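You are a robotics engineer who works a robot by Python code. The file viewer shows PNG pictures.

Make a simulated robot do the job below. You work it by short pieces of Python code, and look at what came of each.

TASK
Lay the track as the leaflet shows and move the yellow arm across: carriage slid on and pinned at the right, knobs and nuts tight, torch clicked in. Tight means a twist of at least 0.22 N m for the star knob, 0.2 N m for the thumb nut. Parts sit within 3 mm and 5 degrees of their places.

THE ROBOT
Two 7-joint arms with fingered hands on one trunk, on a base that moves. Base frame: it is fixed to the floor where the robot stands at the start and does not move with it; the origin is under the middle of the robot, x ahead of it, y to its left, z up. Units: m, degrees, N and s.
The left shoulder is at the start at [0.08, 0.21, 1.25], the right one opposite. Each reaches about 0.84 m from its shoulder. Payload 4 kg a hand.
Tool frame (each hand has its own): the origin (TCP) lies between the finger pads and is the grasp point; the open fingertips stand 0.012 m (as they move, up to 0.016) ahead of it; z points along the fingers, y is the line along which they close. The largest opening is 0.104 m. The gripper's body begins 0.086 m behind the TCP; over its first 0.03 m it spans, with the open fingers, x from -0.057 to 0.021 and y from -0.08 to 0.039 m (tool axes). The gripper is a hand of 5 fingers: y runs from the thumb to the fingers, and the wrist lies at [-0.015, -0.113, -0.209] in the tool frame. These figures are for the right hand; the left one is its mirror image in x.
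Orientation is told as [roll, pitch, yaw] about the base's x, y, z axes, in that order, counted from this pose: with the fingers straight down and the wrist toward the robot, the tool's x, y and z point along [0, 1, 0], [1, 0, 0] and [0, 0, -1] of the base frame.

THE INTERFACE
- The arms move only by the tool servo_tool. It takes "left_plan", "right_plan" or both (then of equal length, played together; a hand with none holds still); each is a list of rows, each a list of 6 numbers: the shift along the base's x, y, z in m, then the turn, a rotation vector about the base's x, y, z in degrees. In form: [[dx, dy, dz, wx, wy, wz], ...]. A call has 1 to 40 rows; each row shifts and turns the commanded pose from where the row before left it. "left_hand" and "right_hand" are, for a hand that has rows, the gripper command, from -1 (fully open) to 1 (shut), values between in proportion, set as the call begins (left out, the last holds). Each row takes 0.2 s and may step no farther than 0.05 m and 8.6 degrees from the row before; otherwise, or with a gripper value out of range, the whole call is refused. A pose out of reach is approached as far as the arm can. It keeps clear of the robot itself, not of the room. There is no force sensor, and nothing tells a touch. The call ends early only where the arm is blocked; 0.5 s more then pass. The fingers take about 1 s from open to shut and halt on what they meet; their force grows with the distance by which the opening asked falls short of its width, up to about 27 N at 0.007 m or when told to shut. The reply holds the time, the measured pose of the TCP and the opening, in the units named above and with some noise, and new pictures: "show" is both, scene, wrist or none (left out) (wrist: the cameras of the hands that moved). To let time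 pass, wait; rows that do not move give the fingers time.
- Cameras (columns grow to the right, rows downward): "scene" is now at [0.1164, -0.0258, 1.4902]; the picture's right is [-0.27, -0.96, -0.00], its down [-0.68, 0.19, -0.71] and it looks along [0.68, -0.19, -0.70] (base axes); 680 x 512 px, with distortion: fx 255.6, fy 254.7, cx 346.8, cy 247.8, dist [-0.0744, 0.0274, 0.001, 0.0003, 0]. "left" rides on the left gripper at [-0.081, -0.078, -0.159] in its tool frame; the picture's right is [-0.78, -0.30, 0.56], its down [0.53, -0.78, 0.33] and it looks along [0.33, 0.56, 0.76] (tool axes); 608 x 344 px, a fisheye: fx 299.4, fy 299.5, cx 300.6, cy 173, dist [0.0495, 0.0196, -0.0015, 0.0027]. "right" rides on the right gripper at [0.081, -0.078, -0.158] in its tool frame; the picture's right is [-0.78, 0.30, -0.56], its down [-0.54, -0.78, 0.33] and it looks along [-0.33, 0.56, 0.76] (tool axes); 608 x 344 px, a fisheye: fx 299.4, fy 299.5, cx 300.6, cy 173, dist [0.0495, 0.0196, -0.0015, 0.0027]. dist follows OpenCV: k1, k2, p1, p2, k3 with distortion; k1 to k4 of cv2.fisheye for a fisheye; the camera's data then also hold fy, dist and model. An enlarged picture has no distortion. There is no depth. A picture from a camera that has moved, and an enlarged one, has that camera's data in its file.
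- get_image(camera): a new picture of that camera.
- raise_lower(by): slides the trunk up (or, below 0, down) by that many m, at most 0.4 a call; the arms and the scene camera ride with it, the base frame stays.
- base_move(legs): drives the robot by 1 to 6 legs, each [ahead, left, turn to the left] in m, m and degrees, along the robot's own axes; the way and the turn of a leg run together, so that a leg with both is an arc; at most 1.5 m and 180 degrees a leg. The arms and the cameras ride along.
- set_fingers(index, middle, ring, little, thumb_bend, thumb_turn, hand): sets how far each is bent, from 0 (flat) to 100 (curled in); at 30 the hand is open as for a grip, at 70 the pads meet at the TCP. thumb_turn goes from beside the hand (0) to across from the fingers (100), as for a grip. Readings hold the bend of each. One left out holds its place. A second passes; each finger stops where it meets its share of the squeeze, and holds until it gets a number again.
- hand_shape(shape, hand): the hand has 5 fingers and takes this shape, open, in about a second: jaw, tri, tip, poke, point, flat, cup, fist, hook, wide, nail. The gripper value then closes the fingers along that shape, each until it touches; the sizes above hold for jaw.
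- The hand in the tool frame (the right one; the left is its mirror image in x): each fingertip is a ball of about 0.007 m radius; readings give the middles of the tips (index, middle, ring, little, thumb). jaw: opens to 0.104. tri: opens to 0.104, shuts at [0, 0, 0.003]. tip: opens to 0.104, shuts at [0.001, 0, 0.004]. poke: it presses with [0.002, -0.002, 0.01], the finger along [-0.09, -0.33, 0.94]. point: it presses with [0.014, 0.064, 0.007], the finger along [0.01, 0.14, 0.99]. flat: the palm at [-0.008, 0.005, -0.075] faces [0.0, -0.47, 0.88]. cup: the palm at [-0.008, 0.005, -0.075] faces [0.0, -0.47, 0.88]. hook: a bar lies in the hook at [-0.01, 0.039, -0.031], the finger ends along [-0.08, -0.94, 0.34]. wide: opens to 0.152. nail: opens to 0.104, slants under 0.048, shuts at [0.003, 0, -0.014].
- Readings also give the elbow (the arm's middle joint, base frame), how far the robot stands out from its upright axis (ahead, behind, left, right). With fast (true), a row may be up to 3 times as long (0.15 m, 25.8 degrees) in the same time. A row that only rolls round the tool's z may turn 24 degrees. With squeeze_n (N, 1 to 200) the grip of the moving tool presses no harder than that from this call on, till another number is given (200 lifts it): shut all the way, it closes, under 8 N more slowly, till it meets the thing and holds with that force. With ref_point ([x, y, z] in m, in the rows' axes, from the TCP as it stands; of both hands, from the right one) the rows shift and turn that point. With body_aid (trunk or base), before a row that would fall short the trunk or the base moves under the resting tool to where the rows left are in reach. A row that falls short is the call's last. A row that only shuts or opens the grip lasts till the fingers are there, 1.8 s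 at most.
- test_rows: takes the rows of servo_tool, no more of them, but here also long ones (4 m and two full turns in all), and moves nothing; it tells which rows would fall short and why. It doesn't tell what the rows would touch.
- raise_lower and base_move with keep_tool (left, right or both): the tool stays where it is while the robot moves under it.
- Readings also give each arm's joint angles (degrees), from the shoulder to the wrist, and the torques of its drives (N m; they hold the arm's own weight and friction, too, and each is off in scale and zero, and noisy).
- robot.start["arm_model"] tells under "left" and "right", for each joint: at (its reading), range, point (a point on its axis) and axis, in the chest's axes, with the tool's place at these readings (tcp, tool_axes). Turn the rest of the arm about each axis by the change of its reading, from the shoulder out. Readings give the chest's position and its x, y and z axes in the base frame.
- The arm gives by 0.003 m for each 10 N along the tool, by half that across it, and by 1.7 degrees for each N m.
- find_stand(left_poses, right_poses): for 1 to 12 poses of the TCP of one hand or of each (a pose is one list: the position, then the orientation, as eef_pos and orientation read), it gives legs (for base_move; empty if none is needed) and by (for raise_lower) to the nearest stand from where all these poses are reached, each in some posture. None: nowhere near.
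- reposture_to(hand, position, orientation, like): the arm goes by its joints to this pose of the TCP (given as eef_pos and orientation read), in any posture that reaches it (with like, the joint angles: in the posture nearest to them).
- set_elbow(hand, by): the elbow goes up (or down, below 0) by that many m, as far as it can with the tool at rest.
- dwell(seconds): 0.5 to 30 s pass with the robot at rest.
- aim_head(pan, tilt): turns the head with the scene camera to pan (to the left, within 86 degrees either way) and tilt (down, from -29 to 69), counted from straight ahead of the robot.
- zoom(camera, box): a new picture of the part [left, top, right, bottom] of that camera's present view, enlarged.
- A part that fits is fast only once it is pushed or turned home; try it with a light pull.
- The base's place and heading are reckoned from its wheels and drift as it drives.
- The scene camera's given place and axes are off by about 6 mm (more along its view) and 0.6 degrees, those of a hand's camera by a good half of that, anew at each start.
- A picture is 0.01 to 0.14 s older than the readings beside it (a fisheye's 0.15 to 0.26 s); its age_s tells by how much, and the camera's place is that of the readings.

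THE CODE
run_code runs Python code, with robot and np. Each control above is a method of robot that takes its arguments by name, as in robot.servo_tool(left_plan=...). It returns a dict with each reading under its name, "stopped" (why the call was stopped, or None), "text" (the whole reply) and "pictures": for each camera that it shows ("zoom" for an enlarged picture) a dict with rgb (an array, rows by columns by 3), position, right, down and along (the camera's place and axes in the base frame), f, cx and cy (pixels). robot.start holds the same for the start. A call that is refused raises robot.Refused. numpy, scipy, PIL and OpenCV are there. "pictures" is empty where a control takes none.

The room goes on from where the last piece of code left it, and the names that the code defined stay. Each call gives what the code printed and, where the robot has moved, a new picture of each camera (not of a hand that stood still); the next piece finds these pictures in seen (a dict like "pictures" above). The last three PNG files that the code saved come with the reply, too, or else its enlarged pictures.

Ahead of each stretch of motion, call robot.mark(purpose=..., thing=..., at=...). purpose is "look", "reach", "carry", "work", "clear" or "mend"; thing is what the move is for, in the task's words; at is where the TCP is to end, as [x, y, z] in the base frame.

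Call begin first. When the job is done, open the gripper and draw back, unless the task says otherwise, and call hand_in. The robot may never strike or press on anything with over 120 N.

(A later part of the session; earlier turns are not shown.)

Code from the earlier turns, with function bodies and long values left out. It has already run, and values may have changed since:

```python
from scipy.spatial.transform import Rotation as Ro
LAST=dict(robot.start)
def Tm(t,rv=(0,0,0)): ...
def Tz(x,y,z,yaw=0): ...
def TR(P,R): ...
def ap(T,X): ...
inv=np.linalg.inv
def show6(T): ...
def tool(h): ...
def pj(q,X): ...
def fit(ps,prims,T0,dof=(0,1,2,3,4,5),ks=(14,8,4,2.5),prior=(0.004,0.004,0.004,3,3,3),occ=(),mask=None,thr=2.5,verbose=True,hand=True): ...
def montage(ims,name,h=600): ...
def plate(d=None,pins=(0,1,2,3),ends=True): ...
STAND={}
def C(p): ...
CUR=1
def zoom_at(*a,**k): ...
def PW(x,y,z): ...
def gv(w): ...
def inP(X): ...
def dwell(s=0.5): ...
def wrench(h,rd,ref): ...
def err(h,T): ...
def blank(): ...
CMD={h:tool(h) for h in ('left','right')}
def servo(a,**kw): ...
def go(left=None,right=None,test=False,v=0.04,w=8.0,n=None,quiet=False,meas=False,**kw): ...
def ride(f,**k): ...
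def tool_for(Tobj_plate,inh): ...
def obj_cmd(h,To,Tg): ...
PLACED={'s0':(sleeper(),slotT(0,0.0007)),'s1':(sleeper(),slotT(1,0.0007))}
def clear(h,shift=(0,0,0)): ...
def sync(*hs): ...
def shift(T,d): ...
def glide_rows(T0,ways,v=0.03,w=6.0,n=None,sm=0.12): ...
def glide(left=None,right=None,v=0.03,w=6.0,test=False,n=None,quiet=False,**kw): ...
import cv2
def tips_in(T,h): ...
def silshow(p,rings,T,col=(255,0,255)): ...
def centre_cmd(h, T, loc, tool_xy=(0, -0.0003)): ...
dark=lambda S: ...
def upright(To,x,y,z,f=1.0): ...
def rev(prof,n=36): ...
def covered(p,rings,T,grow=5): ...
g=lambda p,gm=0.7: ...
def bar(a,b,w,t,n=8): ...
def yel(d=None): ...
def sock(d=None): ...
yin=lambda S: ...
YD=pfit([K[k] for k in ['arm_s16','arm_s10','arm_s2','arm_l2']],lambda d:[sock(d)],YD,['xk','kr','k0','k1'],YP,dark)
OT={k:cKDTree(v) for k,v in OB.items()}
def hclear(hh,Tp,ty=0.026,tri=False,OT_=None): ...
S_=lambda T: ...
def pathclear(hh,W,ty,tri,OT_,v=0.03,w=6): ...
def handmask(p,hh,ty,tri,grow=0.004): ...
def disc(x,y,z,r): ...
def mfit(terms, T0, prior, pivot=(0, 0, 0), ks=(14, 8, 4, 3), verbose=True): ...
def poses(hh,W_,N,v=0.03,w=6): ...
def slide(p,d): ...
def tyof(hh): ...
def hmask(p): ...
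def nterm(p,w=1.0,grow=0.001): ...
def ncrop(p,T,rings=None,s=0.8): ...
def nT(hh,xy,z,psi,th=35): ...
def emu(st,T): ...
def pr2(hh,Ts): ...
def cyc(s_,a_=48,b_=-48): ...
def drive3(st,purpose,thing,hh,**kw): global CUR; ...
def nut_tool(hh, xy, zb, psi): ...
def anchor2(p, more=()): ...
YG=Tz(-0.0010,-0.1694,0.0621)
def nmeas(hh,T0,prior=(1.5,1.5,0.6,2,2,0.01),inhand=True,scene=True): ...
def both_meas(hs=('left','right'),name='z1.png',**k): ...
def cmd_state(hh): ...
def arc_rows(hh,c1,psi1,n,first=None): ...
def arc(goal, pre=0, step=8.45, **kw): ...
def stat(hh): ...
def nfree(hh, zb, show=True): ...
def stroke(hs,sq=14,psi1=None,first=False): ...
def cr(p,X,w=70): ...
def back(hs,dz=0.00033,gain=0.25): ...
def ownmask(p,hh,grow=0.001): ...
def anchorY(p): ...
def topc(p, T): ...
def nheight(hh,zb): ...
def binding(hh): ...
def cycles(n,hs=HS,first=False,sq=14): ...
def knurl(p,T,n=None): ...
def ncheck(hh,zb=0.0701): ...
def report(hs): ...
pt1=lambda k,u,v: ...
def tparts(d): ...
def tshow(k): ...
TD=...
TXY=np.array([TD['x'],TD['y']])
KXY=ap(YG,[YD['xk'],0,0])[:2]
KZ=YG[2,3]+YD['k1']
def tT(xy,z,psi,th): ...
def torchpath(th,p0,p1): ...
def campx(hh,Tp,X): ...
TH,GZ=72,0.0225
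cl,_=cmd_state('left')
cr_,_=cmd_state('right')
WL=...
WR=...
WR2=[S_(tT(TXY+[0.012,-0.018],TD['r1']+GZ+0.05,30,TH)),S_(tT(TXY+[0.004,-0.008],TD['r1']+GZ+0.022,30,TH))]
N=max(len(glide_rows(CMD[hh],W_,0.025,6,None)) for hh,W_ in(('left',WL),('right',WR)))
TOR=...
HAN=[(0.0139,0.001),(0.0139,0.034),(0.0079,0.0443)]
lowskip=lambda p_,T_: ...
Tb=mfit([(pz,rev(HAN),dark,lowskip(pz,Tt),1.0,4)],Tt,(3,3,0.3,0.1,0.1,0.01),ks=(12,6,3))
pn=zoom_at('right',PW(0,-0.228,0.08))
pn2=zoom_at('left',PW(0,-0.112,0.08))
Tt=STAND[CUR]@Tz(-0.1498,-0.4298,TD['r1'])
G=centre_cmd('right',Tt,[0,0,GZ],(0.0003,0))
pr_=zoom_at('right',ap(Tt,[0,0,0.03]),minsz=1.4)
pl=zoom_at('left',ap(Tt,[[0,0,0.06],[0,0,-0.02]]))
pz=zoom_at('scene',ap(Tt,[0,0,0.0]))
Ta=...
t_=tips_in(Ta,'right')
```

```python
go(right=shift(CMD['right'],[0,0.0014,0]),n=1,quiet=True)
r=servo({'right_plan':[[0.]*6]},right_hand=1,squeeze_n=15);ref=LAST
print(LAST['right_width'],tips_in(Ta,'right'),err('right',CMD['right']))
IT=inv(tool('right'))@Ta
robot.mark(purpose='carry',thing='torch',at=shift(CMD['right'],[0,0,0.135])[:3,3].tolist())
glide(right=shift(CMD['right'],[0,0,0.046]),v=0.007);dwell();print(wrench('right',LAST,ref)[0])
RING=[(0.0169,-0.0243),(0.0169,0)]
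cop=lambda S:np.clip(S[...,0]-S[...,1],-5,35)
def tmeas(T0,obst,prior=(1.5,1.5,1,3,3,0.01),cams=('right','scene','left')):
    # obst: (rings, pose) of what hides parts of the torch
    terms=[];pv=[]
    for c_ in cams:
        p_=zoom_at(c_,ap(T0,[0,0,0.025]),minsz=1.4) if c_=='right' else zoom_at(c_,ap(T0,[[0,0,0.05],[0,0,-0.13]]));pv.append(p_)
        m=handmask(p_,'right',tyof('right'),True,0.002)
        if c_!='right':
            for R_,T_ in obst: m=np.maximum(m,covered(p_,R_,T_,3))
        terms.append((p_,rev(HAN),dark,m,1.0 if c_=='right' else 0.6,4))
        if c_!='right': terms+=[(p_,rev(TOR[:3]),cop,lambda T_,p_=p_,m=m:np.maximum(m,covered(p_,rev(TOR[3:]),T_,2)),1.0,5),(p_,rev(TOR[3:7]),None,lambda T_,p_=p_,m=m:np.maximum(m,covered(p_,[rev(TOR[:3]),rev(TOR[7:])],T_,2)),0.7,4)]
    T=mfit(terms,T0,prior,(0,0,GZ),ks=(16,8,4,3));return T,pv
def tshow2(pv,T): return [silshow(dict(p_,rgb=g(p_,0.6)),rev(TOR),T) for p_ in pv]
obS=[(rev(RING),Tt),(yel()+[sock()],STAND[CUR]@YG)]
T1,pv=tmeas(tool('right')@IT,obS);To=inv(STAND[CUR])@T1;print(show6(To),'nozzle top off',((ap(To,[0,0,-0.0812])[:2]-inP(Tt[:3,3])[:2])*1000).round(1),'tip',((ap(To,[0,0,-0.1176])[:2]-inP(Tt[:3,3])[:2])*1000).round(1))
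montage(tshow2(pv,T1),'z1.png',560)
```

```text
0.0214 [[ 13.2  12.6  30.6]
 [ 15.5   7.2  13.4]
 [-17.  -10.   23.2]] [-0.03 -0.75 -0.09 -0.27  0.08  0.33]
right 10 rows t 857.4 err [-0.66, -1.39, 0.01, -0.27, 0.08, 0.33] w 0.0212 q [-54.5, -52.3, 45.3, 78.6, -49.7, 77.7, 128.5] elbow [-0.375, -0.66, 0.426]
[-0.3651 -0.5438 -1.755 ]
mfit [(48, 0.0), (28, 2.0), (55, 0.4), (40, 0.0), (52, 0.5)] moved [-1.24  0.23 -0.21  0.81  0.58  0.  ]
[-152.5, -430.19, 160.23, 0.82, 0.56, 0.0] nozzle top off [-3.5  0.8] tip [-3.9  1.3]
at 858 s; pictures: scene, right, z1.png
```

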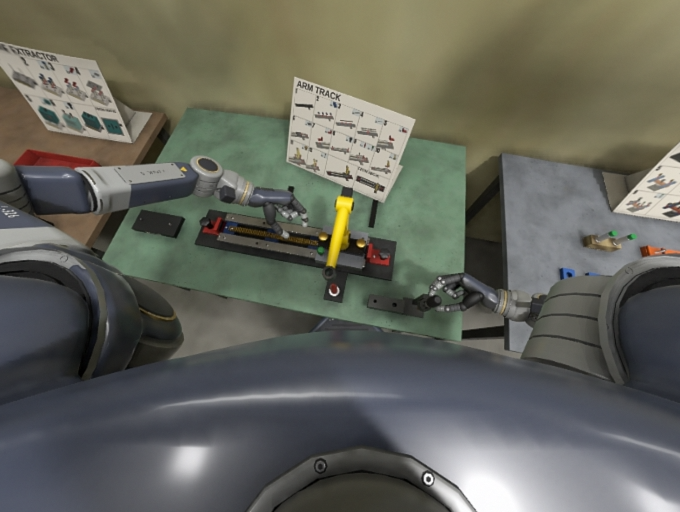

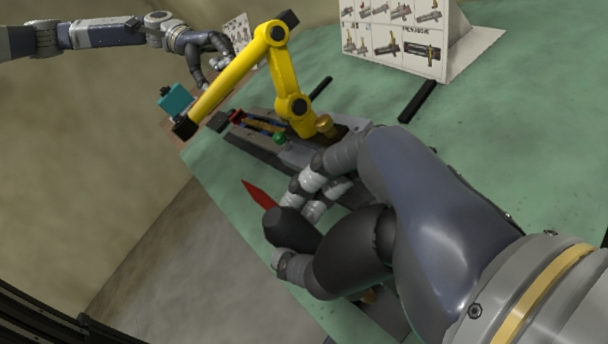

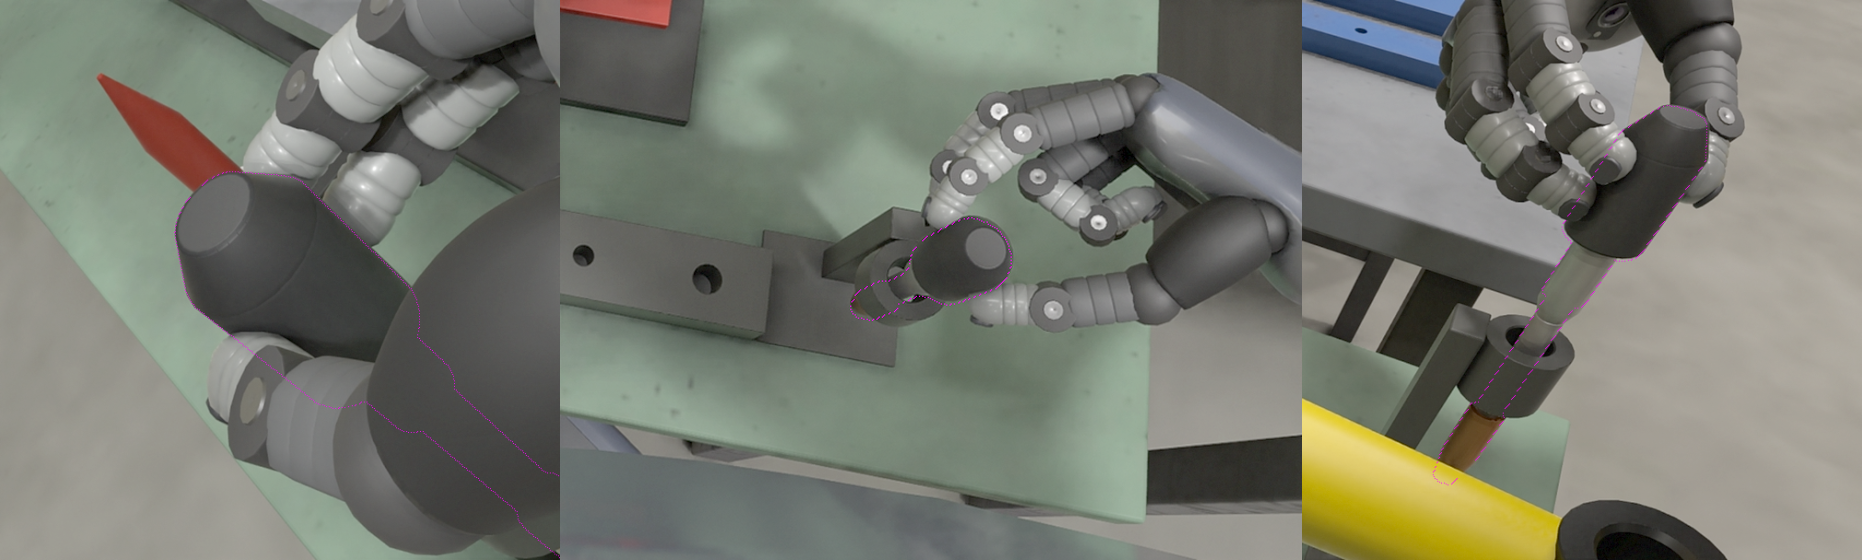

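```python
Tr_=STAND[CUR]@Tz(TXY[0],TXY[1],TD['r1'])
post=[R_+[0.0235,0,0] for R_ in bar((0,0,-0.11),(0,0,0),0.009,0.008)]
mk=lambda p_:np.maximum(np.maximum(covered(p_,rev(TOR),T1,2),covered(p_,post,Tr_,3)),handmask(p_,'right',tyof('right'),True,0.002))
mk2=lambda p_:np.maximum(covered(p_,rev(TOR[3:]),T1,2),handmask(p_,'right',tyof('right'),True,0.002))
Tr2=mfit([(pv[2],rev(RING),dark,mk(pv[2]),1,4),(pv[1],rev(RING),None,mk(pv[1]),1,4),(pv[2],disc(0,0,0,0.0098),None,mk2(pv[2]),1,4)],Tr_,(2,2,0.7,0.05,0.05,0.01),ks=(10,5,3))
c_=inP(Tr2[:3,3]);print(c_,'nozzle top off',((ap(To,[0,0,-0.0812])[:2]-c_[:2])*1000).round(1))
im=silshow(dict(pv[2],rgb=silshow(dict(pv[2],rgb=g(pv[2],0.6)),rev(RING),Tr2,(0,255,255))),disc(0,0,0,0.0098),Tr2,(255,255,0));im=silshow(dict(pv[2],rgb=im),rev(TOR),T1)
u=pj(C(pv[2]),ap(Tr2,[[0,0,-0.012]]))[0];montage([cv2.getRectSubPix(im,(260,260),(float(u[0]),float(u[1])))],'z1.png',780)
```

```text
mfit [(50, 0.0), (23, 1.2), (17, 0.5)] moved [-0.34  1.48  0.96  0.   -0.    0.  ]
[-0.1514 -0.4281  0.1155] nozzle top off [-1.9 -0.9]
at 858 s; pictures: z1.png
```

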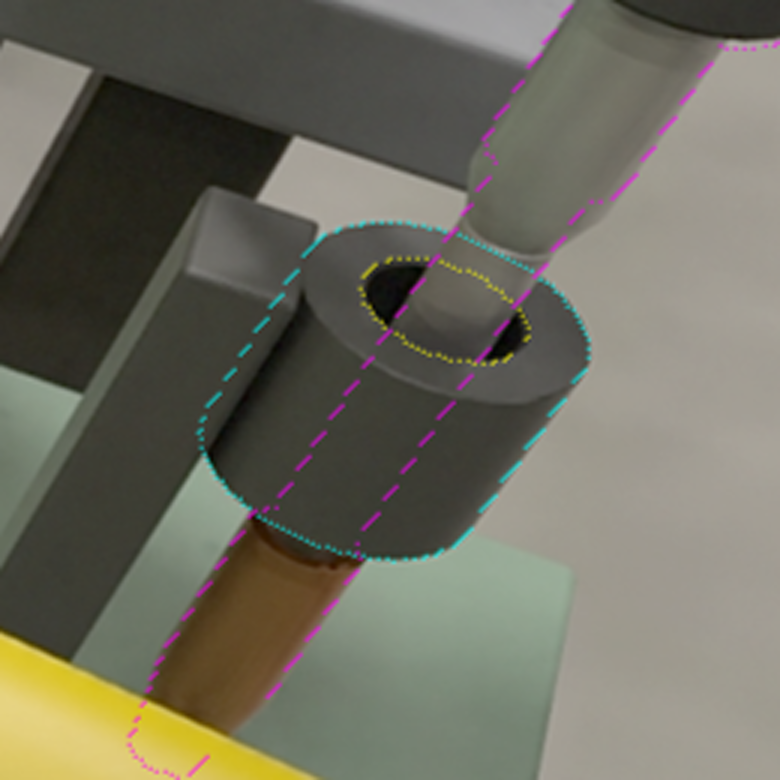

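```python
IT=inv(tool('right'))@T1
TOR=[(0.0046,-0.1176),(0.007,-0.1044),(0.007,-0.0820),(0.0054,-0.0820),(0.0054,-0.031),(0.008,-0.0255),(0.008,0),(0.0139,0),(0.0139,0.034),(0.0079,0.0443)]
def tmeas(T0,obst,prior=(1.5,1.5,1,3,3,0.01),cams=('right','scene','left'),sl={}):
    terms=[];pv=[]
    for c_ in cams:
        p_=zoom_at(c_,ap(T0,[0,0,0.025]),minsz=1.4) if c_=='right' else zoom_at(c_,ap(T0,[[0,0,0.05],[0,0,-0.135]]))
        m=handmask(p_,'right',tyof('right'),True,0.002)
        if c_ in sl: p_=slide(p_,sl[c_])
        pv.append(p_)
        if c_!='right':
            for R_,T_ in obst: m=np.maximum(m,covered(p_,R_,T_,3))
        terms.append((p_,rev(HAN),dark,m,0.7 if c_=='right' else 0.6,4))
        if c_!='right': terms+=[(p_,rev(TOR[:3]),cop,lambda T_,p_=p_,m=m:np.maximum(m,covered(p_,rev(TOR[3:]),T_,2)),1.0,5),(p_,rev(TOR[3:7]),None,lambda T_,p_=p_,m=m:np.maximum(m,covered(p_,[rev(TOR[:3]),rev(TOR[7:])],T_,2)),0.7,4)]
    T=mfit(terms,T0,prior,(0,0,GZ),ks=(16,8,4,3));return T,pv
ref=LAST
go(right=[shift(CMD['right'],[0.0016,0.0004,0.005]),shift(CMD['right'],[0.0018,0.0005,0.022])],v=0.004);dwell();print(wrench('right',LAST,ref)[0],err('right',CMD['right']))
T1,pv=tmeas(tool('right')@IT,obS);To=inv(STAND[CUR])@T1;print(show6(To),tips_in(T1,'right'))
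montage(tshow2(pv,T1)[1:],'z1.png',600)
```

```text
right t 859.7 err [-1.77, -0.8, -0.59, -0.37, 0.25, 0.43] w 0.0218 q [-53.7, -55.0, 45.5, 83.4, -49.0, 76.8, 131.2] elbow [-0.387, -0.667, 0.438]
[ 0.5125  0.439  -3.4445] [-1.61 -0.96 -0.19 -0.32  0.16  0.33]
mfit [(50, 0.0), (30, 2.6), (49, 0.4), (32, 0.0), (81, 0.5)] moved [ 0.28  0.39 -0.23 -0.6   0.56  0.  ]
[-151.47, -428.98, 181.91, 0.17, 1.21, 0.01] [[ 14.   12.   31.3]
 [ 16.6   6.5  14.1]
 [-16.2  -9.9  23.8]]
at 860 s; pictures: scene, right, z1.png
```

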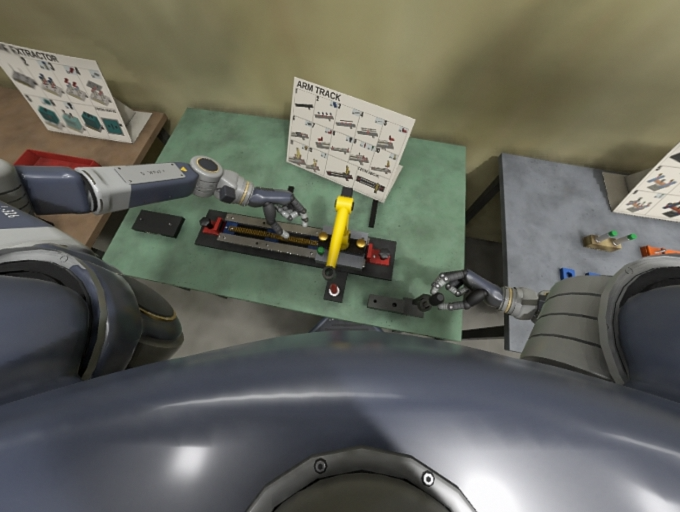

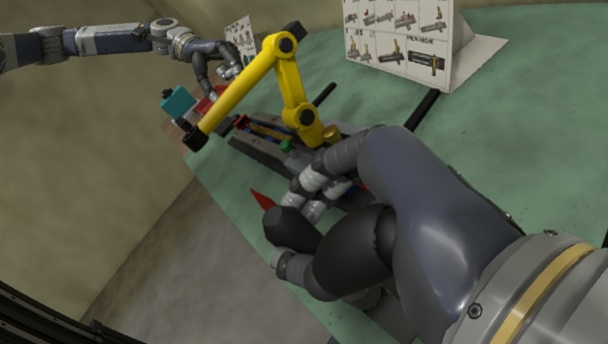

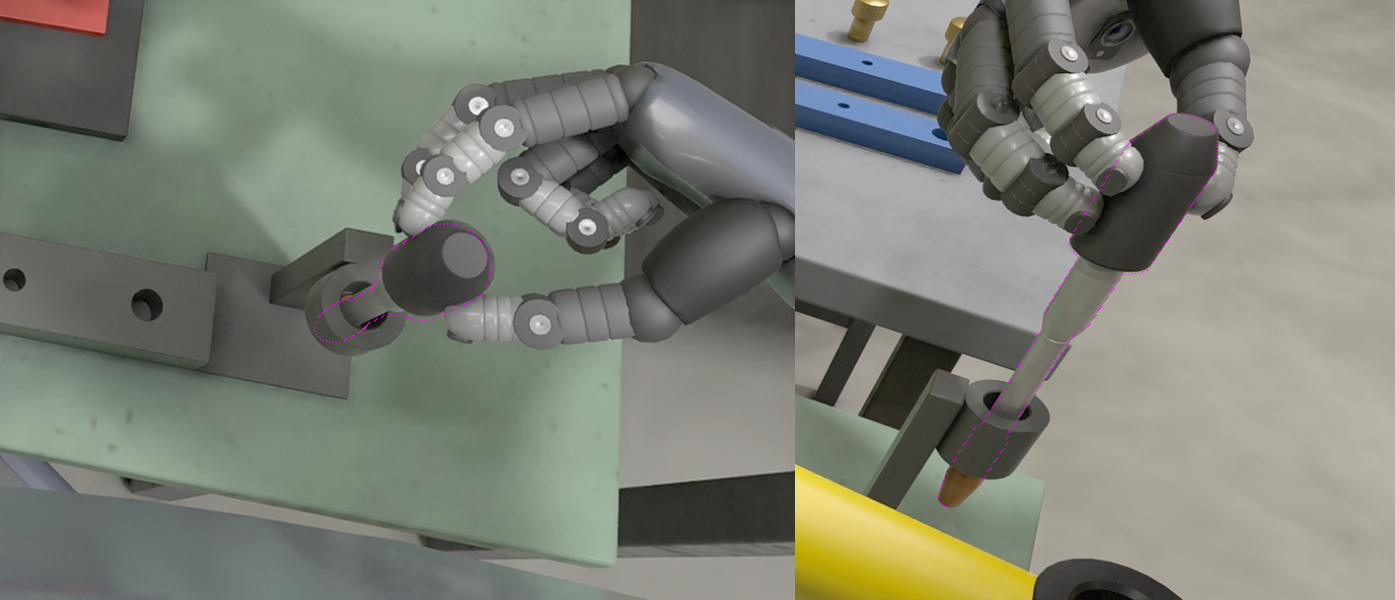

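```python
IT=inv(tool('right'))@T1;ref=LAST
def torch_tool(xy,z,psi):
    To=tT((0,0),0,psi,TH)@IT;a_=np.degrees(np.arctan2(To[1,0],To[0,0]));return tool_for(Tz(xy[0],xy[1],z,a_),IT)
W1=shift(CMD['right'],[0.0003,0,0.062])
W2=[shift(W1,[0,0.004,0.025]),torch_tool((-0.147,-0.34),0.345,27),torch_tool((-0.142,-0.23),0.375,22),torch_tool(KXY,KZ+0.1176+0.011,20)]
print(pr2('right',[W1]+W2+[shift(W2[-1],[0,0,-0.135])]))
robot.mark(purpose='carry',thing='torch',at=W2[-1][:3,3].tolist())
rw=glide_rows(CMD['right'],[W1]+W2,0.016,4,None);PP_=poses('right',[W1]+W2,len(rw),0.016,4)
print([((ap(T_@IT,[0,0,-0.1176])-[*TXY,0])*1000).round(0).tolist() for T_ in PP_[:9]])
blank()
```

```text
row 5 (row 5: joint 2, 7 at its end (1 is at the shoulder); short by 0.041 m and 2.0 degrees
[[-1.0, 3.0, 68.0], [-1.0, 3.0, 76.0], [-1.0, 3.0, 88.0], [-1.0, 3.0, 104.0], [-1.0, 3.0, 119.0], [-1.0, 4.0, 135.0], [-0.0, 9.0, 149.0], [0.0, 18.0, 161.0], [1.0, 29.0, 172.0]]
at 860 s; pictures: scene, z0.png
```

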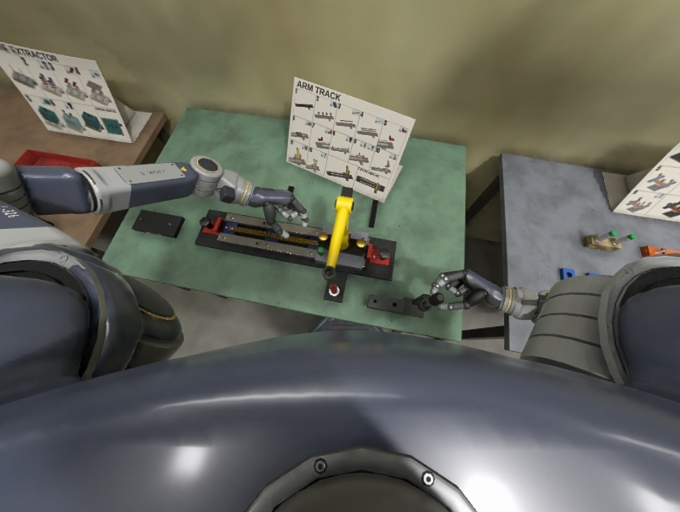

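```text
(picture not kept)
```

```python
def Wt(p1,pm=None): 
    pm=(30+p1)/2 if pm is None else pm
    return [W1,shift(W1,[0,0.004,0.025]),torch_tool((-0.147,-0.34),0.34,(30+pm)/2),torch_tool((-0.142,-0.23),0.370,(pm+p1)/2),torch_tool(KXY,KZ+0.1176+0.011,p1)]
for p1 in (15,10,5,0,-5,-10,-15,25,35,45):
    W_=Wt(p1);rw=glide_rows(CMD['right'],W_,0.02,4,None);dn=(STAND[CUR][:3,:3]@[0,0,-0.135/6]).tolist()+[0,0,0]
    t=robot.test_rows(right_plan=rw+[dn]*6)['text'].split('fingertips')[0];print(p1,len(rw),t[:150].replace('\n',' '),hclear('right',tT(KXY,KZ+GZ,p1,TH),0.026,True,{'yel':OT['yel']}))
blank()
```

```text
15 22 every row is in reach right  (np.float64(6.2), 'tip', 'yel')
10 22 every row is in reach right  (np.float64(5.9), 'tip', 'yel')
5 22 every row is in reach right  (np.float64(5.7), 'tip', 'yel')
0 22 every row is in reach right  (np.float64(5.8), 'tip', 'yel')
-5 22 every row is in reach right  (np.float64(6.1), 'tip', 'yel')
-10 22 right hand would fall short: row 17, 18, 19, 20, 21, 22 (row 17: joint 2 at its end (1 is at the shoulder); short by 0.006 m and 1.0 degrees; another  (np.float64(6.5), 'tip', 'yel')
-15 22 right hand would fall short: row 17, 18, 19, 20, 21, 22 (row 17: joint 2 at its end (1 is at the shoulder); short by 0.019 m and 4.0 degrees; another  (np.float64(7.2), 'tip', 'yel')
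25 22 every row is in reach right  (np.float64(7.3), 'mid', 'yel')
35 22 right hand would fall short: row 22 (row 22: joint 1, 2, 7 at its end (1 is at the shoulder); short by 0.005 m and 1.0 degrees; another posture of the (np.float64(8.4), 'mid', 'yel')
45 22 right hand would fall short: row 21, 22 (row 21: joint 1, 2, 7 at its end (1 is at the shoulder); short by 0.011 m and 1.0 degrees; another posture of (np.float64(8.9), 'curl', 'yel')
at 860 s; pictures: scene, z0.png
```

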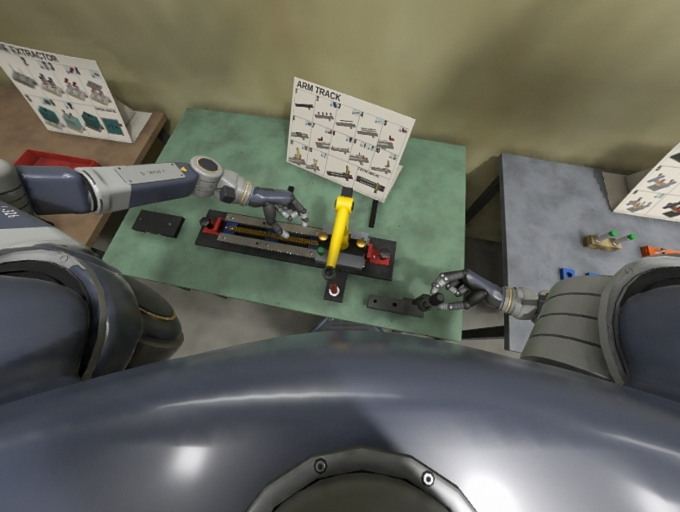

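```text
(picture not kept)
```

```python
W_=Wt(8)
robot.mark(purpose='carry',thing='torch',at=W_[-1][:3,3].tolist())
def sockfit(c_):
    Tw=STAND[CUR]@YG;p_=zoom_at(c_,ap(Tw,[[YD['xk'],0,0.16],[YD['xk']+0.09,0,0.16]]));Tc=tool('right')@IT
    m=np.maximum(handmask(p_,'right',tyof('right'),True,0.003),covered(p_,rev(TOR),Tc,5))
    T=mfit([(p_,[sock()],dark,np.maximum(m,covered(p_,yel(),Tw,3)),1,4),(p_,yel(),yin,np.maximum(m,covered(p_,[sock()],Tw,3)),0.5,8)],Tw,(2,2,0.4,0.01,0.01,0.01),(YD['xk'],0,0.16),ks=(14,7,3),verbose=False)
    d=T[:3,3]-Tw[:3,3];print('socket',c_,(d@STAND[CUR][:3,:3]*1000).round(2));return d
def tcheck(name='z1.png'):
    global IT
    sl={c_:sockfit(c_) for c_ in('left','scene')}
    T1,pv=tmeas(tool('right')@IT,[(yel()+[sock()],STAND[CUR]@YG)],prior=(2,2,1,3,3,0.01),sl=sl);To=inv(STAND[CUR])@T1
    print('shoulder off',((To[:3,3]-[*KXY,KZ])*1000).round(1),'tip off',((ap(To,[0,0,-0.1176])-[*KXY,KZ])*1000).round(1),'lean',np.degrees(To[:2,2]).round(2),'tips',tips_in(T1,'right')[:,2])
    ims=[silshow(dict(p_,rgb=im),[sock()],STAND[CUR]@YG,(0,255,255)) if p_['cam']!='right' else im for p_,im in zip(pv,tshow2(pv,T1))];montage(ims,name,560);return T1,To
if glide(right=W_,v=0.018,w=4):
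    dwell();T1,To=tcheck()
```

```text
right 24 rows t 866.1 err [0.11, -1.68, -0.5, -0.29, 0.33, 0.32] w 0.0223 q [-84.7, -51.2, 14.1, 139.4, -49.3, -29.3, 141.7] elbow [-0.245, -0.693, 0.426]
socket left [-0.8   1.77  0.83]
socket scene [0.81 3.36 0.05]
mfit [(27, 1.4), (13, 2.0), (16, 0.1), (53, 0.0), (146, 0.3)] moved [1.37 0.99 0.89 1.21 0.4  0.  ]
shoulder off [  1.5  -0.9 129.1] tip off [ 1.   1.1 11.5] lean [ 0.25 -0.97] tips [30.2 13.2 23.3]
at 867 s; pictures: scene, right, z1.png
```

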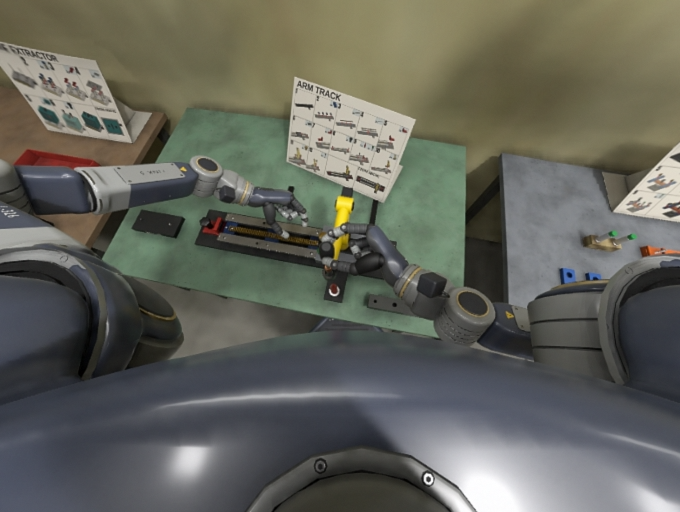

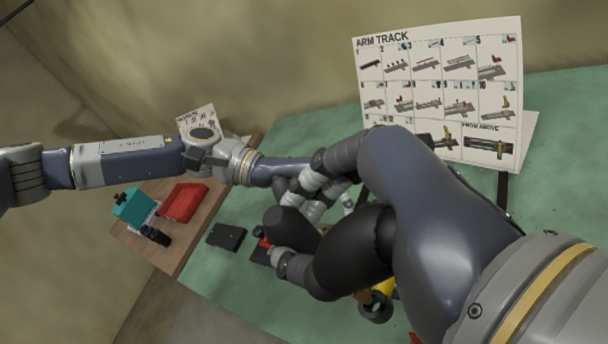

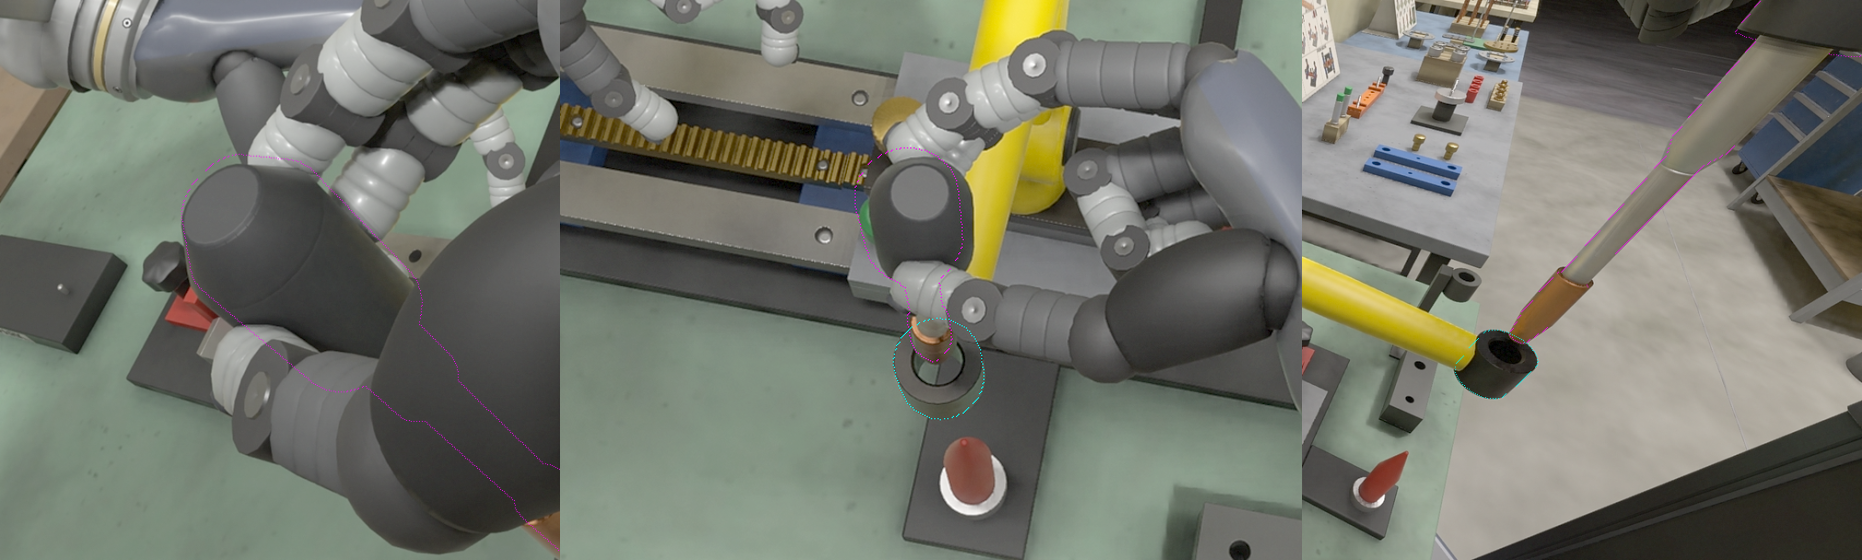

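```python
ps=[zoom_at('scene',PW(x_,y_,0),minsz=1.3) for x_,y_ in((0,0.25),(-0.05,0.05),(0,-0.33))]
T=fit(ps,plate(),STAND[CUR],dof=(0,1,5),ks=(14,8,4,2.5),prior=(0.01,0.01,0.01,1,1,1),occ=[(STAND[CUR]@T_,m) for m,T_ in PLACED.values()])
def tcheck(name='z1.png',T0=None):
    sl={c_:sockfit(c_) for c_ in('left','scene')};T0=tool('right')@IT if T0 is None else T0;T0=TR(T0[:3,3]-sl['scene'],T0[:3,:3])
    obst=[(yel()+[sock()],STAND[CUR]@YG)];terms=[];pv=[]
    for c_ in('scene','left'):
        p0=zoom_at(c_,ap(T0,[[0,0,0.05],[0,0,-0.135]]));m=handmask(p0,'right',tyof('right'),True,0.001);p_=slide(p0,sl[c_]);pv.append(p_);m2=m
        if c_=='left':
            for R_,T_ in obst: m2=np.maximum(m2,covered(p_,R_,T_,3))
        terms+=[(p_,disc(0,0,0.0443,0.0077),None,None,1.0,3),(p_,rev(HAN),dark,m,0.5,4),(p_,rev(TOR[:3]),cop,lambda T_,p_=p_,m=m2:np.maximum(m,covered(p_,rev(TOR[3:]),T_,2)),1.0,5),(p_,rev(TOR[3:7]),None,lambda T_,p_=p_,m=m2:np.maximum(m,covered(p_,[rev(TOR[:3]),rev(TOR[7:])],T_,2)),0.7,4)]
    T1=mfit(terms,T0,(2,2,1,3,3,0.01),(0,0,GZ),ks=(14,8,4,3));To=inv(STAND[CUR])@T1
    print('shoulder off',((To[:3,3]-[*KXY,KZ])*1000).round(1),'tip off',((ap(To,[0,0,-0.1176])-[*KXY,KZ])*1000).round(1),'lean',np.degrees(To[:2,2]).round(2))
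    ims=[silshow(dict(p_,rgb=im),[sock()],STAND[CUR]@YG,(0,255,255)) for p_,im in zip(pv,tshow2(pv,T1))];montage(ims,name,700);return TR(T1[:3,3]+sl['scene'],T1[:3,:3]),To
T1,To=tcheck();print(tips_in(T1,'right'))
```

```text
fit [('scene', 233, 0.68), ('scene', 259, 0.64), ('scene', 14, 0.56)] sd [0.05, 0.13, 0.01] moved [-2.26, 1.11, 0.0, 0.0, 0.0, -0.53]
socket left [-0.75  1.81  0.86]
socket scene [0.76 3.26 0.06]
mfit [(40, 0.5), (46, 0.1), (13, 0.6), (17, 0.2), (47, 0.0), (161, 0.5)] moved [ 0.8  -0.07  0.2   2.59  0.39  0.  ]
shoulder off [  0.1  -4.5 128.4] tip off [ 0.6  0.2 10.8] lean [-0.28 -2.25]
[[ 13.1  12.5  30.6]
 [ 15.9   6.2  13.7]
 [-17.4 -11.1  24.3]]
at 867 s; pictures: z1.png
```

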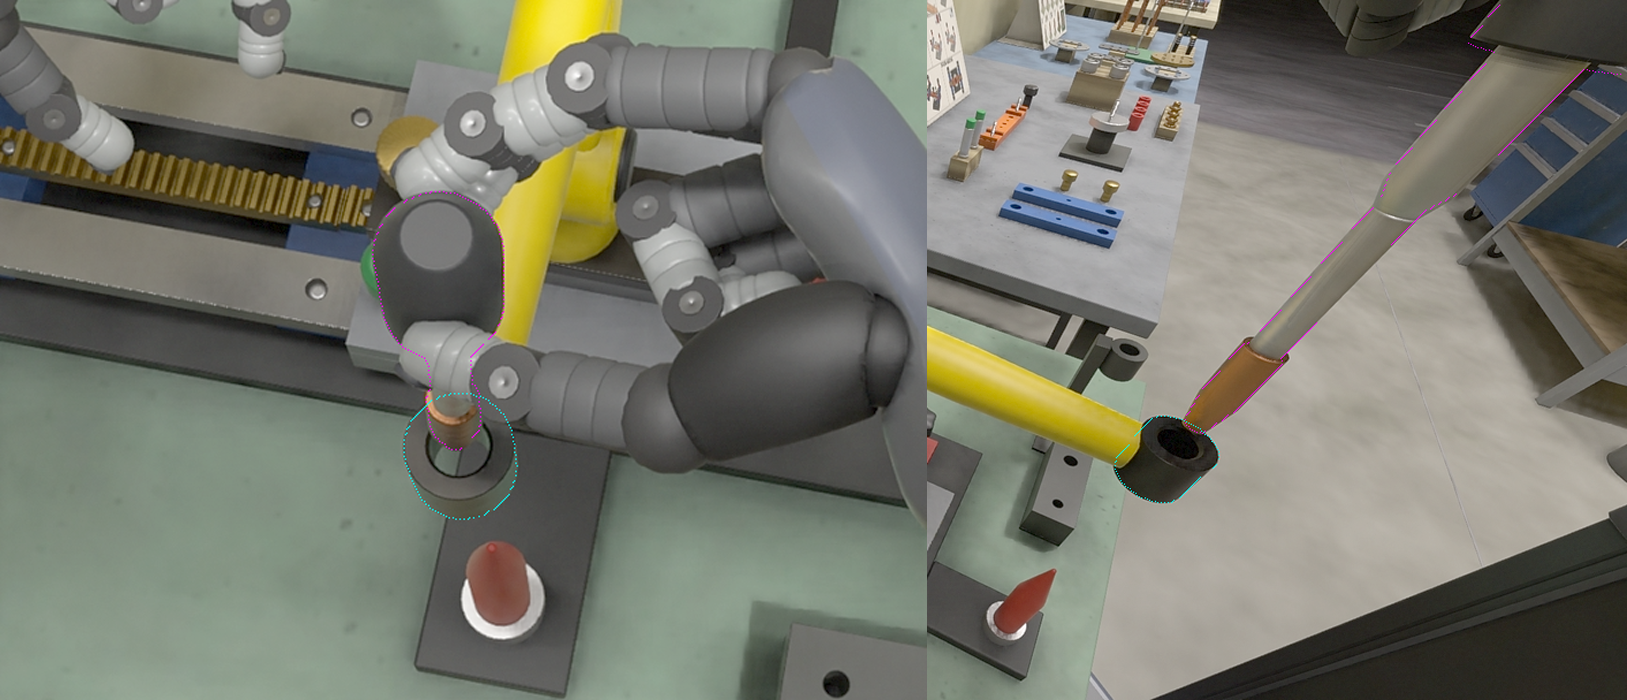

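```python
IT=inv(tool('right'))@T1;ref=LAST
G1=obj_cmd('right',To,upright(To,KXY[0],KXY[1],KZ+0.1176+0.004))
G2=shift(G1,[0,0,-0.030])
print(pr2('right',[G1,G2,shift(G1,[0,0,-0.125])]))
go(right=[G1,G2],v=0.006,w=0.8);dwell();print(wrench('right',LAST,ref)[0],err('right',CMD['right']))
T1,To=tcheck()
```

```text
ok
right t 868.7 err [0.66, -0.54, -0.1, 0.04, 0.08, 0.31] w 0.0223 q [-83.5, -48.4, 12.3, 133.2, -52.9, -27.5, 143.8] elbow [-0.249, -0.684, 0.417]
[-0.0738  0.2444 -1.6057] [ 0.66 -0.54  0.1   0.04  0.08  0.41]
socket left [-0.9   1.56  0.62]
socket scene [0.48 2.7  0.06]
mfit [(40, 0.5), (43, 0.6), (4, 1.5), (18, 0.3), (36, 1.0), (136, 0.0)] moved [-0.71  0.27  0.67  2.14  0.02 -0.  ]
shoulder off [ 0.8  3.2 92.6] tip off [  2.9   8.  -24.9] lean [-1.04 -2.32]
at 869 s; pictures: scene, right, z1.png
```

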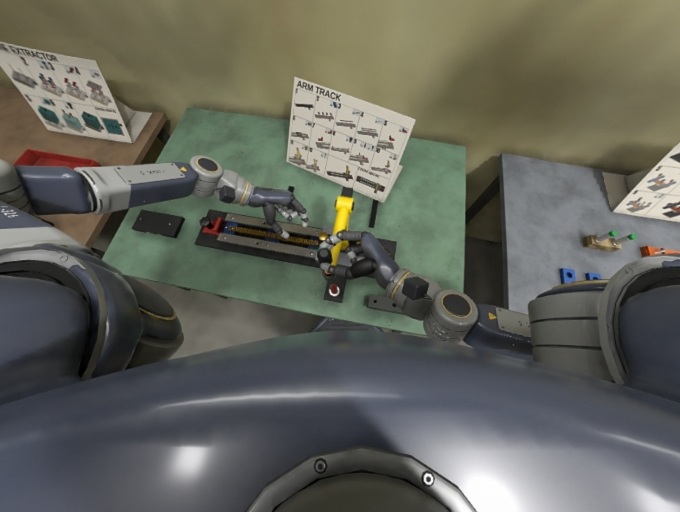

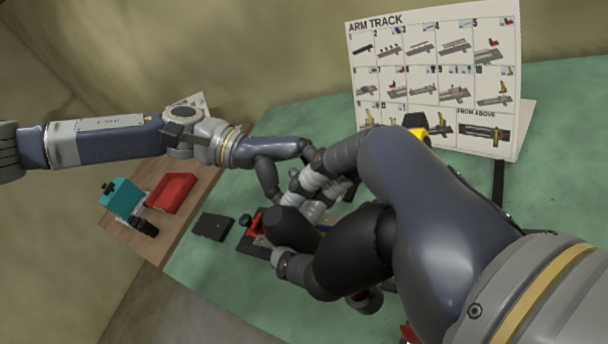

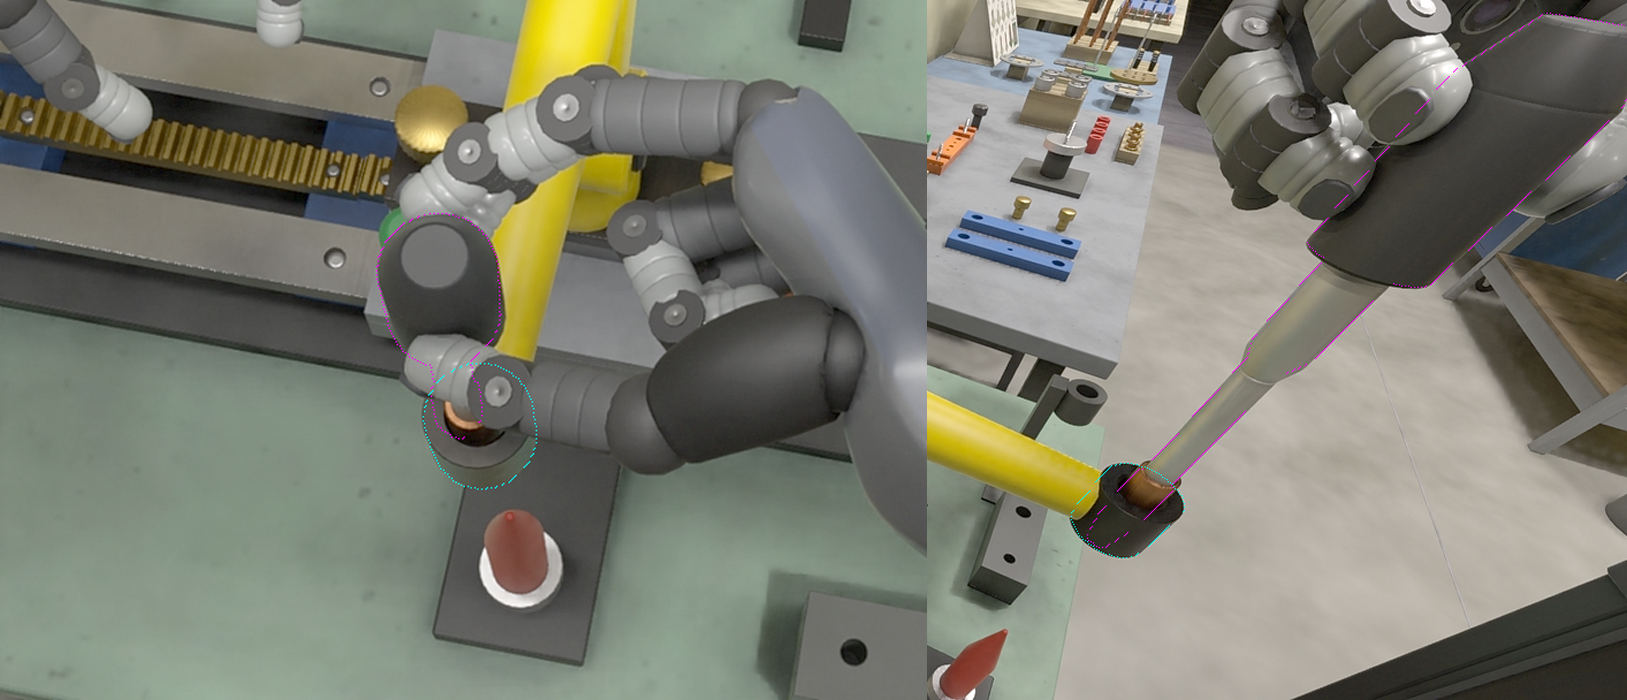

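```python
IT=inv(tool('right'))@STAND[CUR]@Tm([0.0005,0.0027,0])@upright(To,KXY[0]+0.0004,KXY[1]+0.001,To[2,3])
glide(right=shift(CMD['right'],[0,-0.0005,-0.067]),v=0.009);dwell();print(wrench('right',LAST,ref)[0],err('right',CMD['right']))
T1,To=tcheck()
```

```text
right 11 rows t 871.9 err [0.12, -0.33, -0.5, 0.04, 0.08, 0.31] w 0.0223 q [-57.4, -44.7, 2.4, 120.2, -67.4, -6.1, 147.7] elbow [-0.349, -0.653, 0.398]
[ 1.3899 -5.2742 -2.5016] [ 0.06 -0.46 -0.3   0.04  0.08  0.41]
socket left [-0.94  1.58  0.84]
socket scene [1.4  2.7  0.04]
mfit [(37, 1.7), (34, 1.0), (39, 0.5), (48, 0.5), (63, 0.5), (38, 0.5)] moved [ 1.3   0.41 -0.68  1.03  0.33  0.  ]
shoulder off [ 0.3  0.9 24.5] tip off [  0.4   3.1 -93.1] lean [-0.08 -1.09]
at 873 s; pictures: scene, right, z1.png
```

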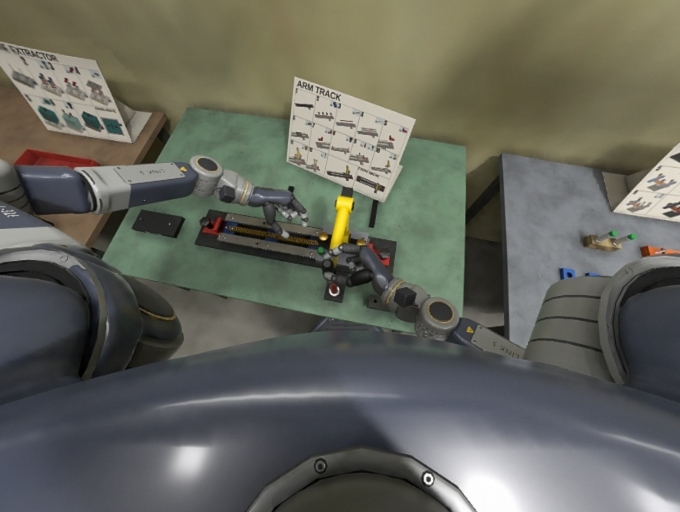

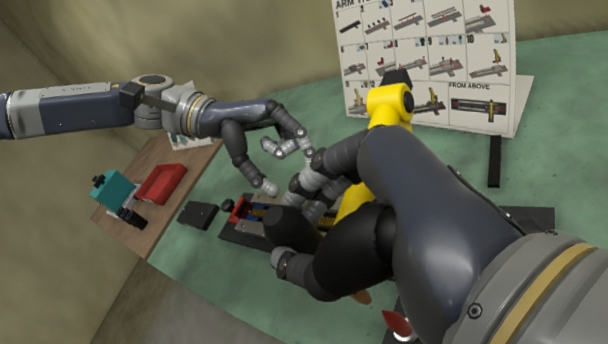

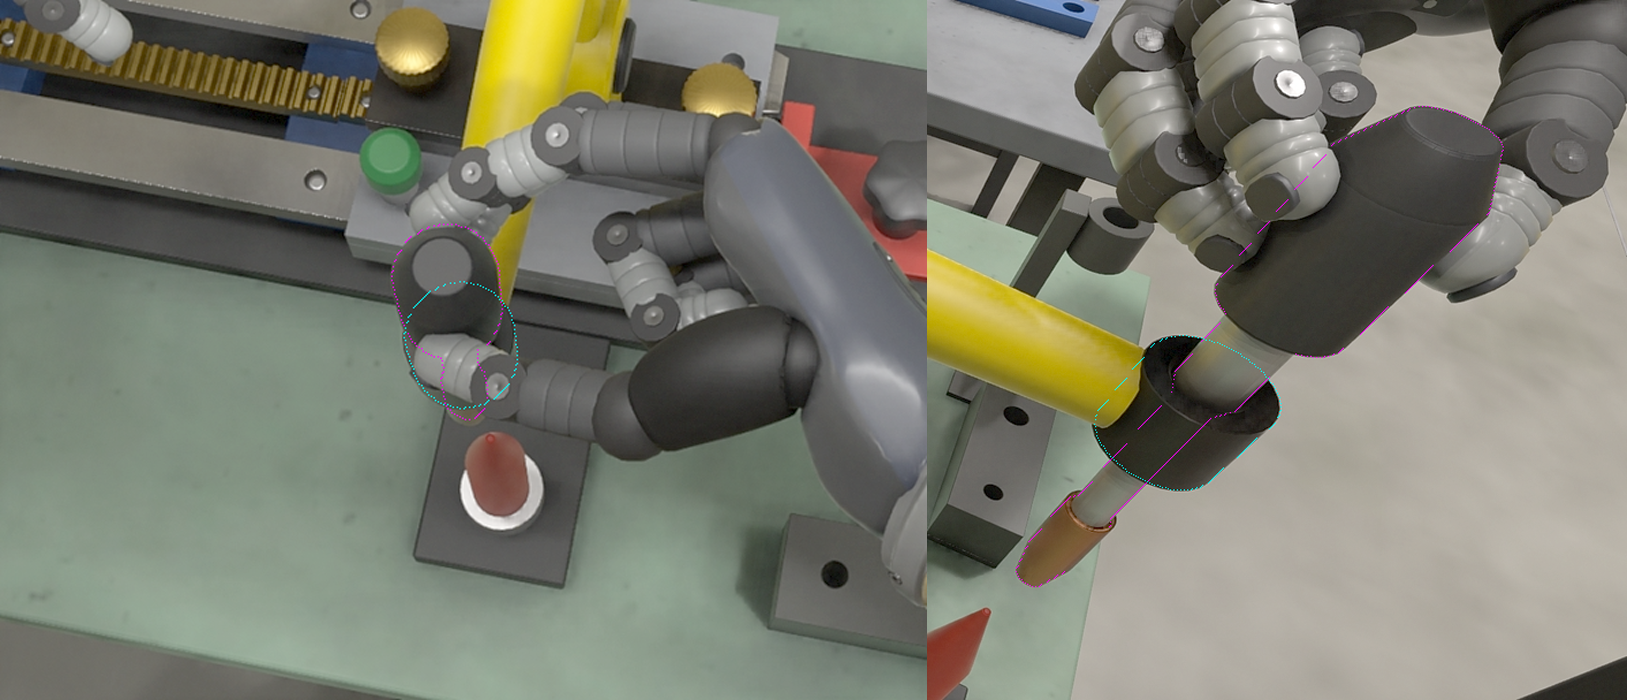

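```python
import inspect
blank()
```

```text
at 873 s; pictures: z0.png
```

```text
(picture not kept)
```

```python
T1,To=tcheck()
print('err',err('right',CMD['right']),'wrench',[x.round(2) for x in wrench('right',LAST,ref)])
print(tips_in(T1,'right'),LAST['right_width'])
print(TOR)
```

```text
socket left [-1.03  1.41  0.67]
socket scene [1.44 2.75 0.04]
mfit [(34, 1.7), (35, 1.2), (36, 0.5), (53, 0.5), (63, 0.5), (37, 0.5)] moved [ 1.32  0.41 -0.61  1.1   0.32  0.  ]
shoulder off [ 0.3  0.9 24.6] tip off [  0.5   3.2 -93. ] lean [-0.11 -1.14]
err [ 0.06 -0.46 -0.3   0.04  0.08  0.41] wrench [array([ 1.39, -5.27, -2.5 ]), array([ 1.27, -0.64,  0.85])]
[[ 11.9  13.   30.5]
 [ 14.8   6.5  13.7]
 [-18.5 -10.6  24.2]] 0.0223
[(0.0046, -0.1176), (0.007, -0.1044), (0.007, -0.082), (0.0054, -0.082), (0.0054, -0.031), (0.008, -0.0255), (0.008, 0), (0.0139, 0), (0.0139, 0.034), (0.0079, 0.0443)]
at 873 s; pictures: z1.png
```

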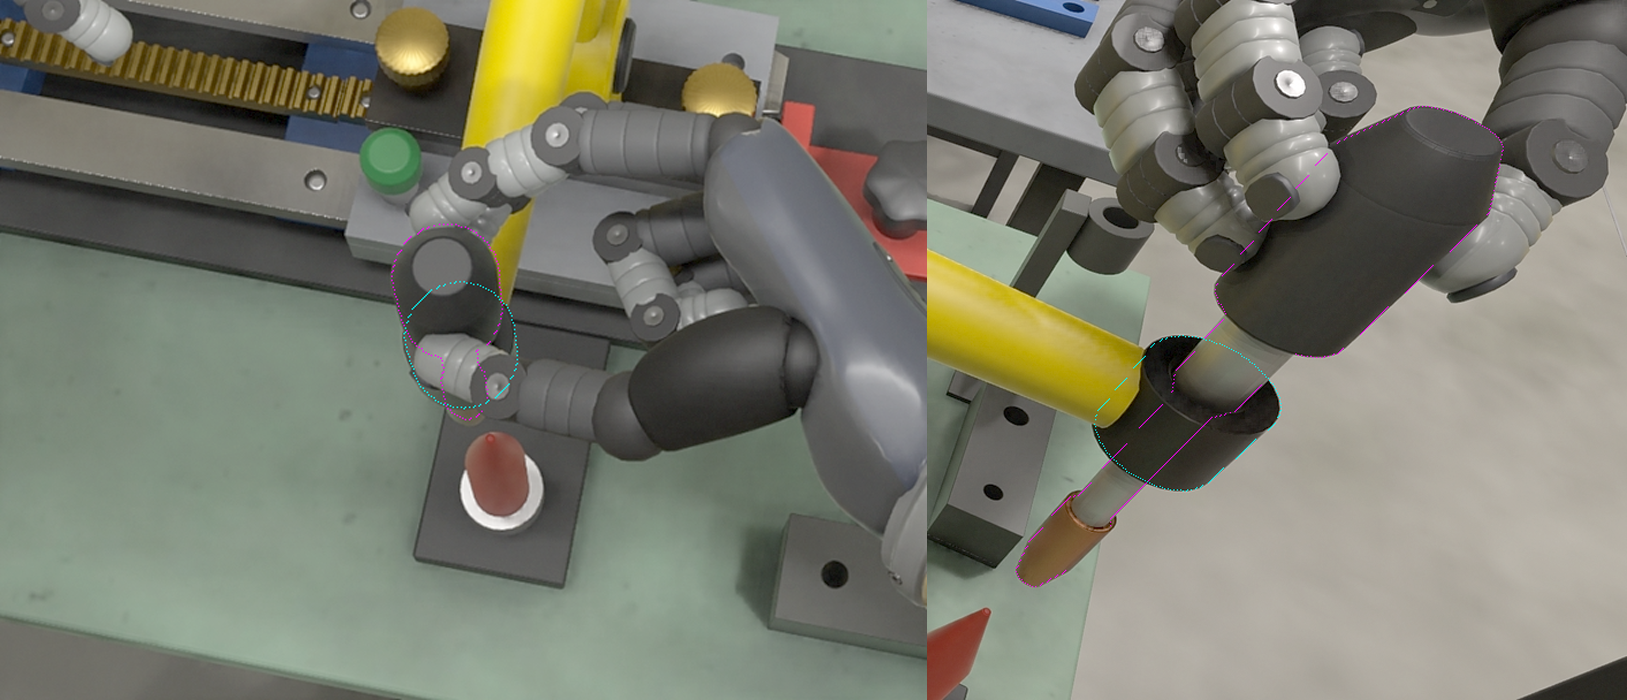

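```python
P0=ap(STAND[CUR],[KXY[0],KXY[1],KZ])
Rc=STAND[CUR][:3,:3]@Ro.from_rotvec(np.radians([-1.0,0.1,0])).as_matrix()@STAND[CUR][:3,:3].T
print('lean after', np.degrees((STAND[CUR][:3,:3].T@Rc@T1[:3,2])[:2]).round(2))
C=CMD['right'];A=TR(P0+Rc@(C[:3,3]-P0),Rc@C[:3,:3])
A1=shift(A,[-0.0003,-0.001,-0.003]);A2=shift(A,[-0.0003,-0.001,-0.014])
robot.mark(purpose='carry',thing='torch',at=shift(A,[0,0,-0.0245])[:3,3].tolist())
go(right=[A1,A2],v=0.003,w=1.0)
dwell()
print('wrench',[x.round(2) for x in wrench('right',LAST,ref)])
T1,To=tcheck()
print(tips_in(T1,'right'),LAST['right_width'])
```

```text
lean after [-0.01 -0.14]
right t 874.7 err [-0.36, -0.95, -0.77, 0.13, -0.05, 0.21] w 0.0223 q [-54.5, -43.9, 1.4, 118.0, -69.0, -4.2, 147.5] elbow [-0.356, -0.647, 0.395]
wrench [array([ 1.07, -6.41, -2.61]), array([ 1.46, -0.74,  0.88])]
Traceback (most recent call last):
  File "code323", line 10, in <module>
    T1,To=tcheck()
          ~~~~~~^^
  File "code318", line 4, in tcheck
    sl={c_:sockfit(c_) for c_ in('left','scene')};T0=tool('right')@IT if T0 is None else T0;T0=TR(T0[:3,3]-sl['scene'],T0[:3,:3])
           ~~~~~~~^^^^
  File "code317", line 4, in sockfit
    Tw=STAND[CUR]@YG;p_=zoom_at(c_,ap(Tw,[[YD['xk'],0,0.16],[YD['xk']+0.09,0,0.16]]));Tc=tool('right')@IT
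                        ~~~~~~~^^^^^^^^^^^^^^^^^^^^^^^^^^^^^^^^^^^^^^^^^^^^^^^^^^^^^^
  File "code18", line 90, in zoom_at
    p=_za(*a,**k);p['stand']=CUR;return p
TypeError: 'numpy.ndarray' object is not callable
at 875 s; pictures: scene, right
```

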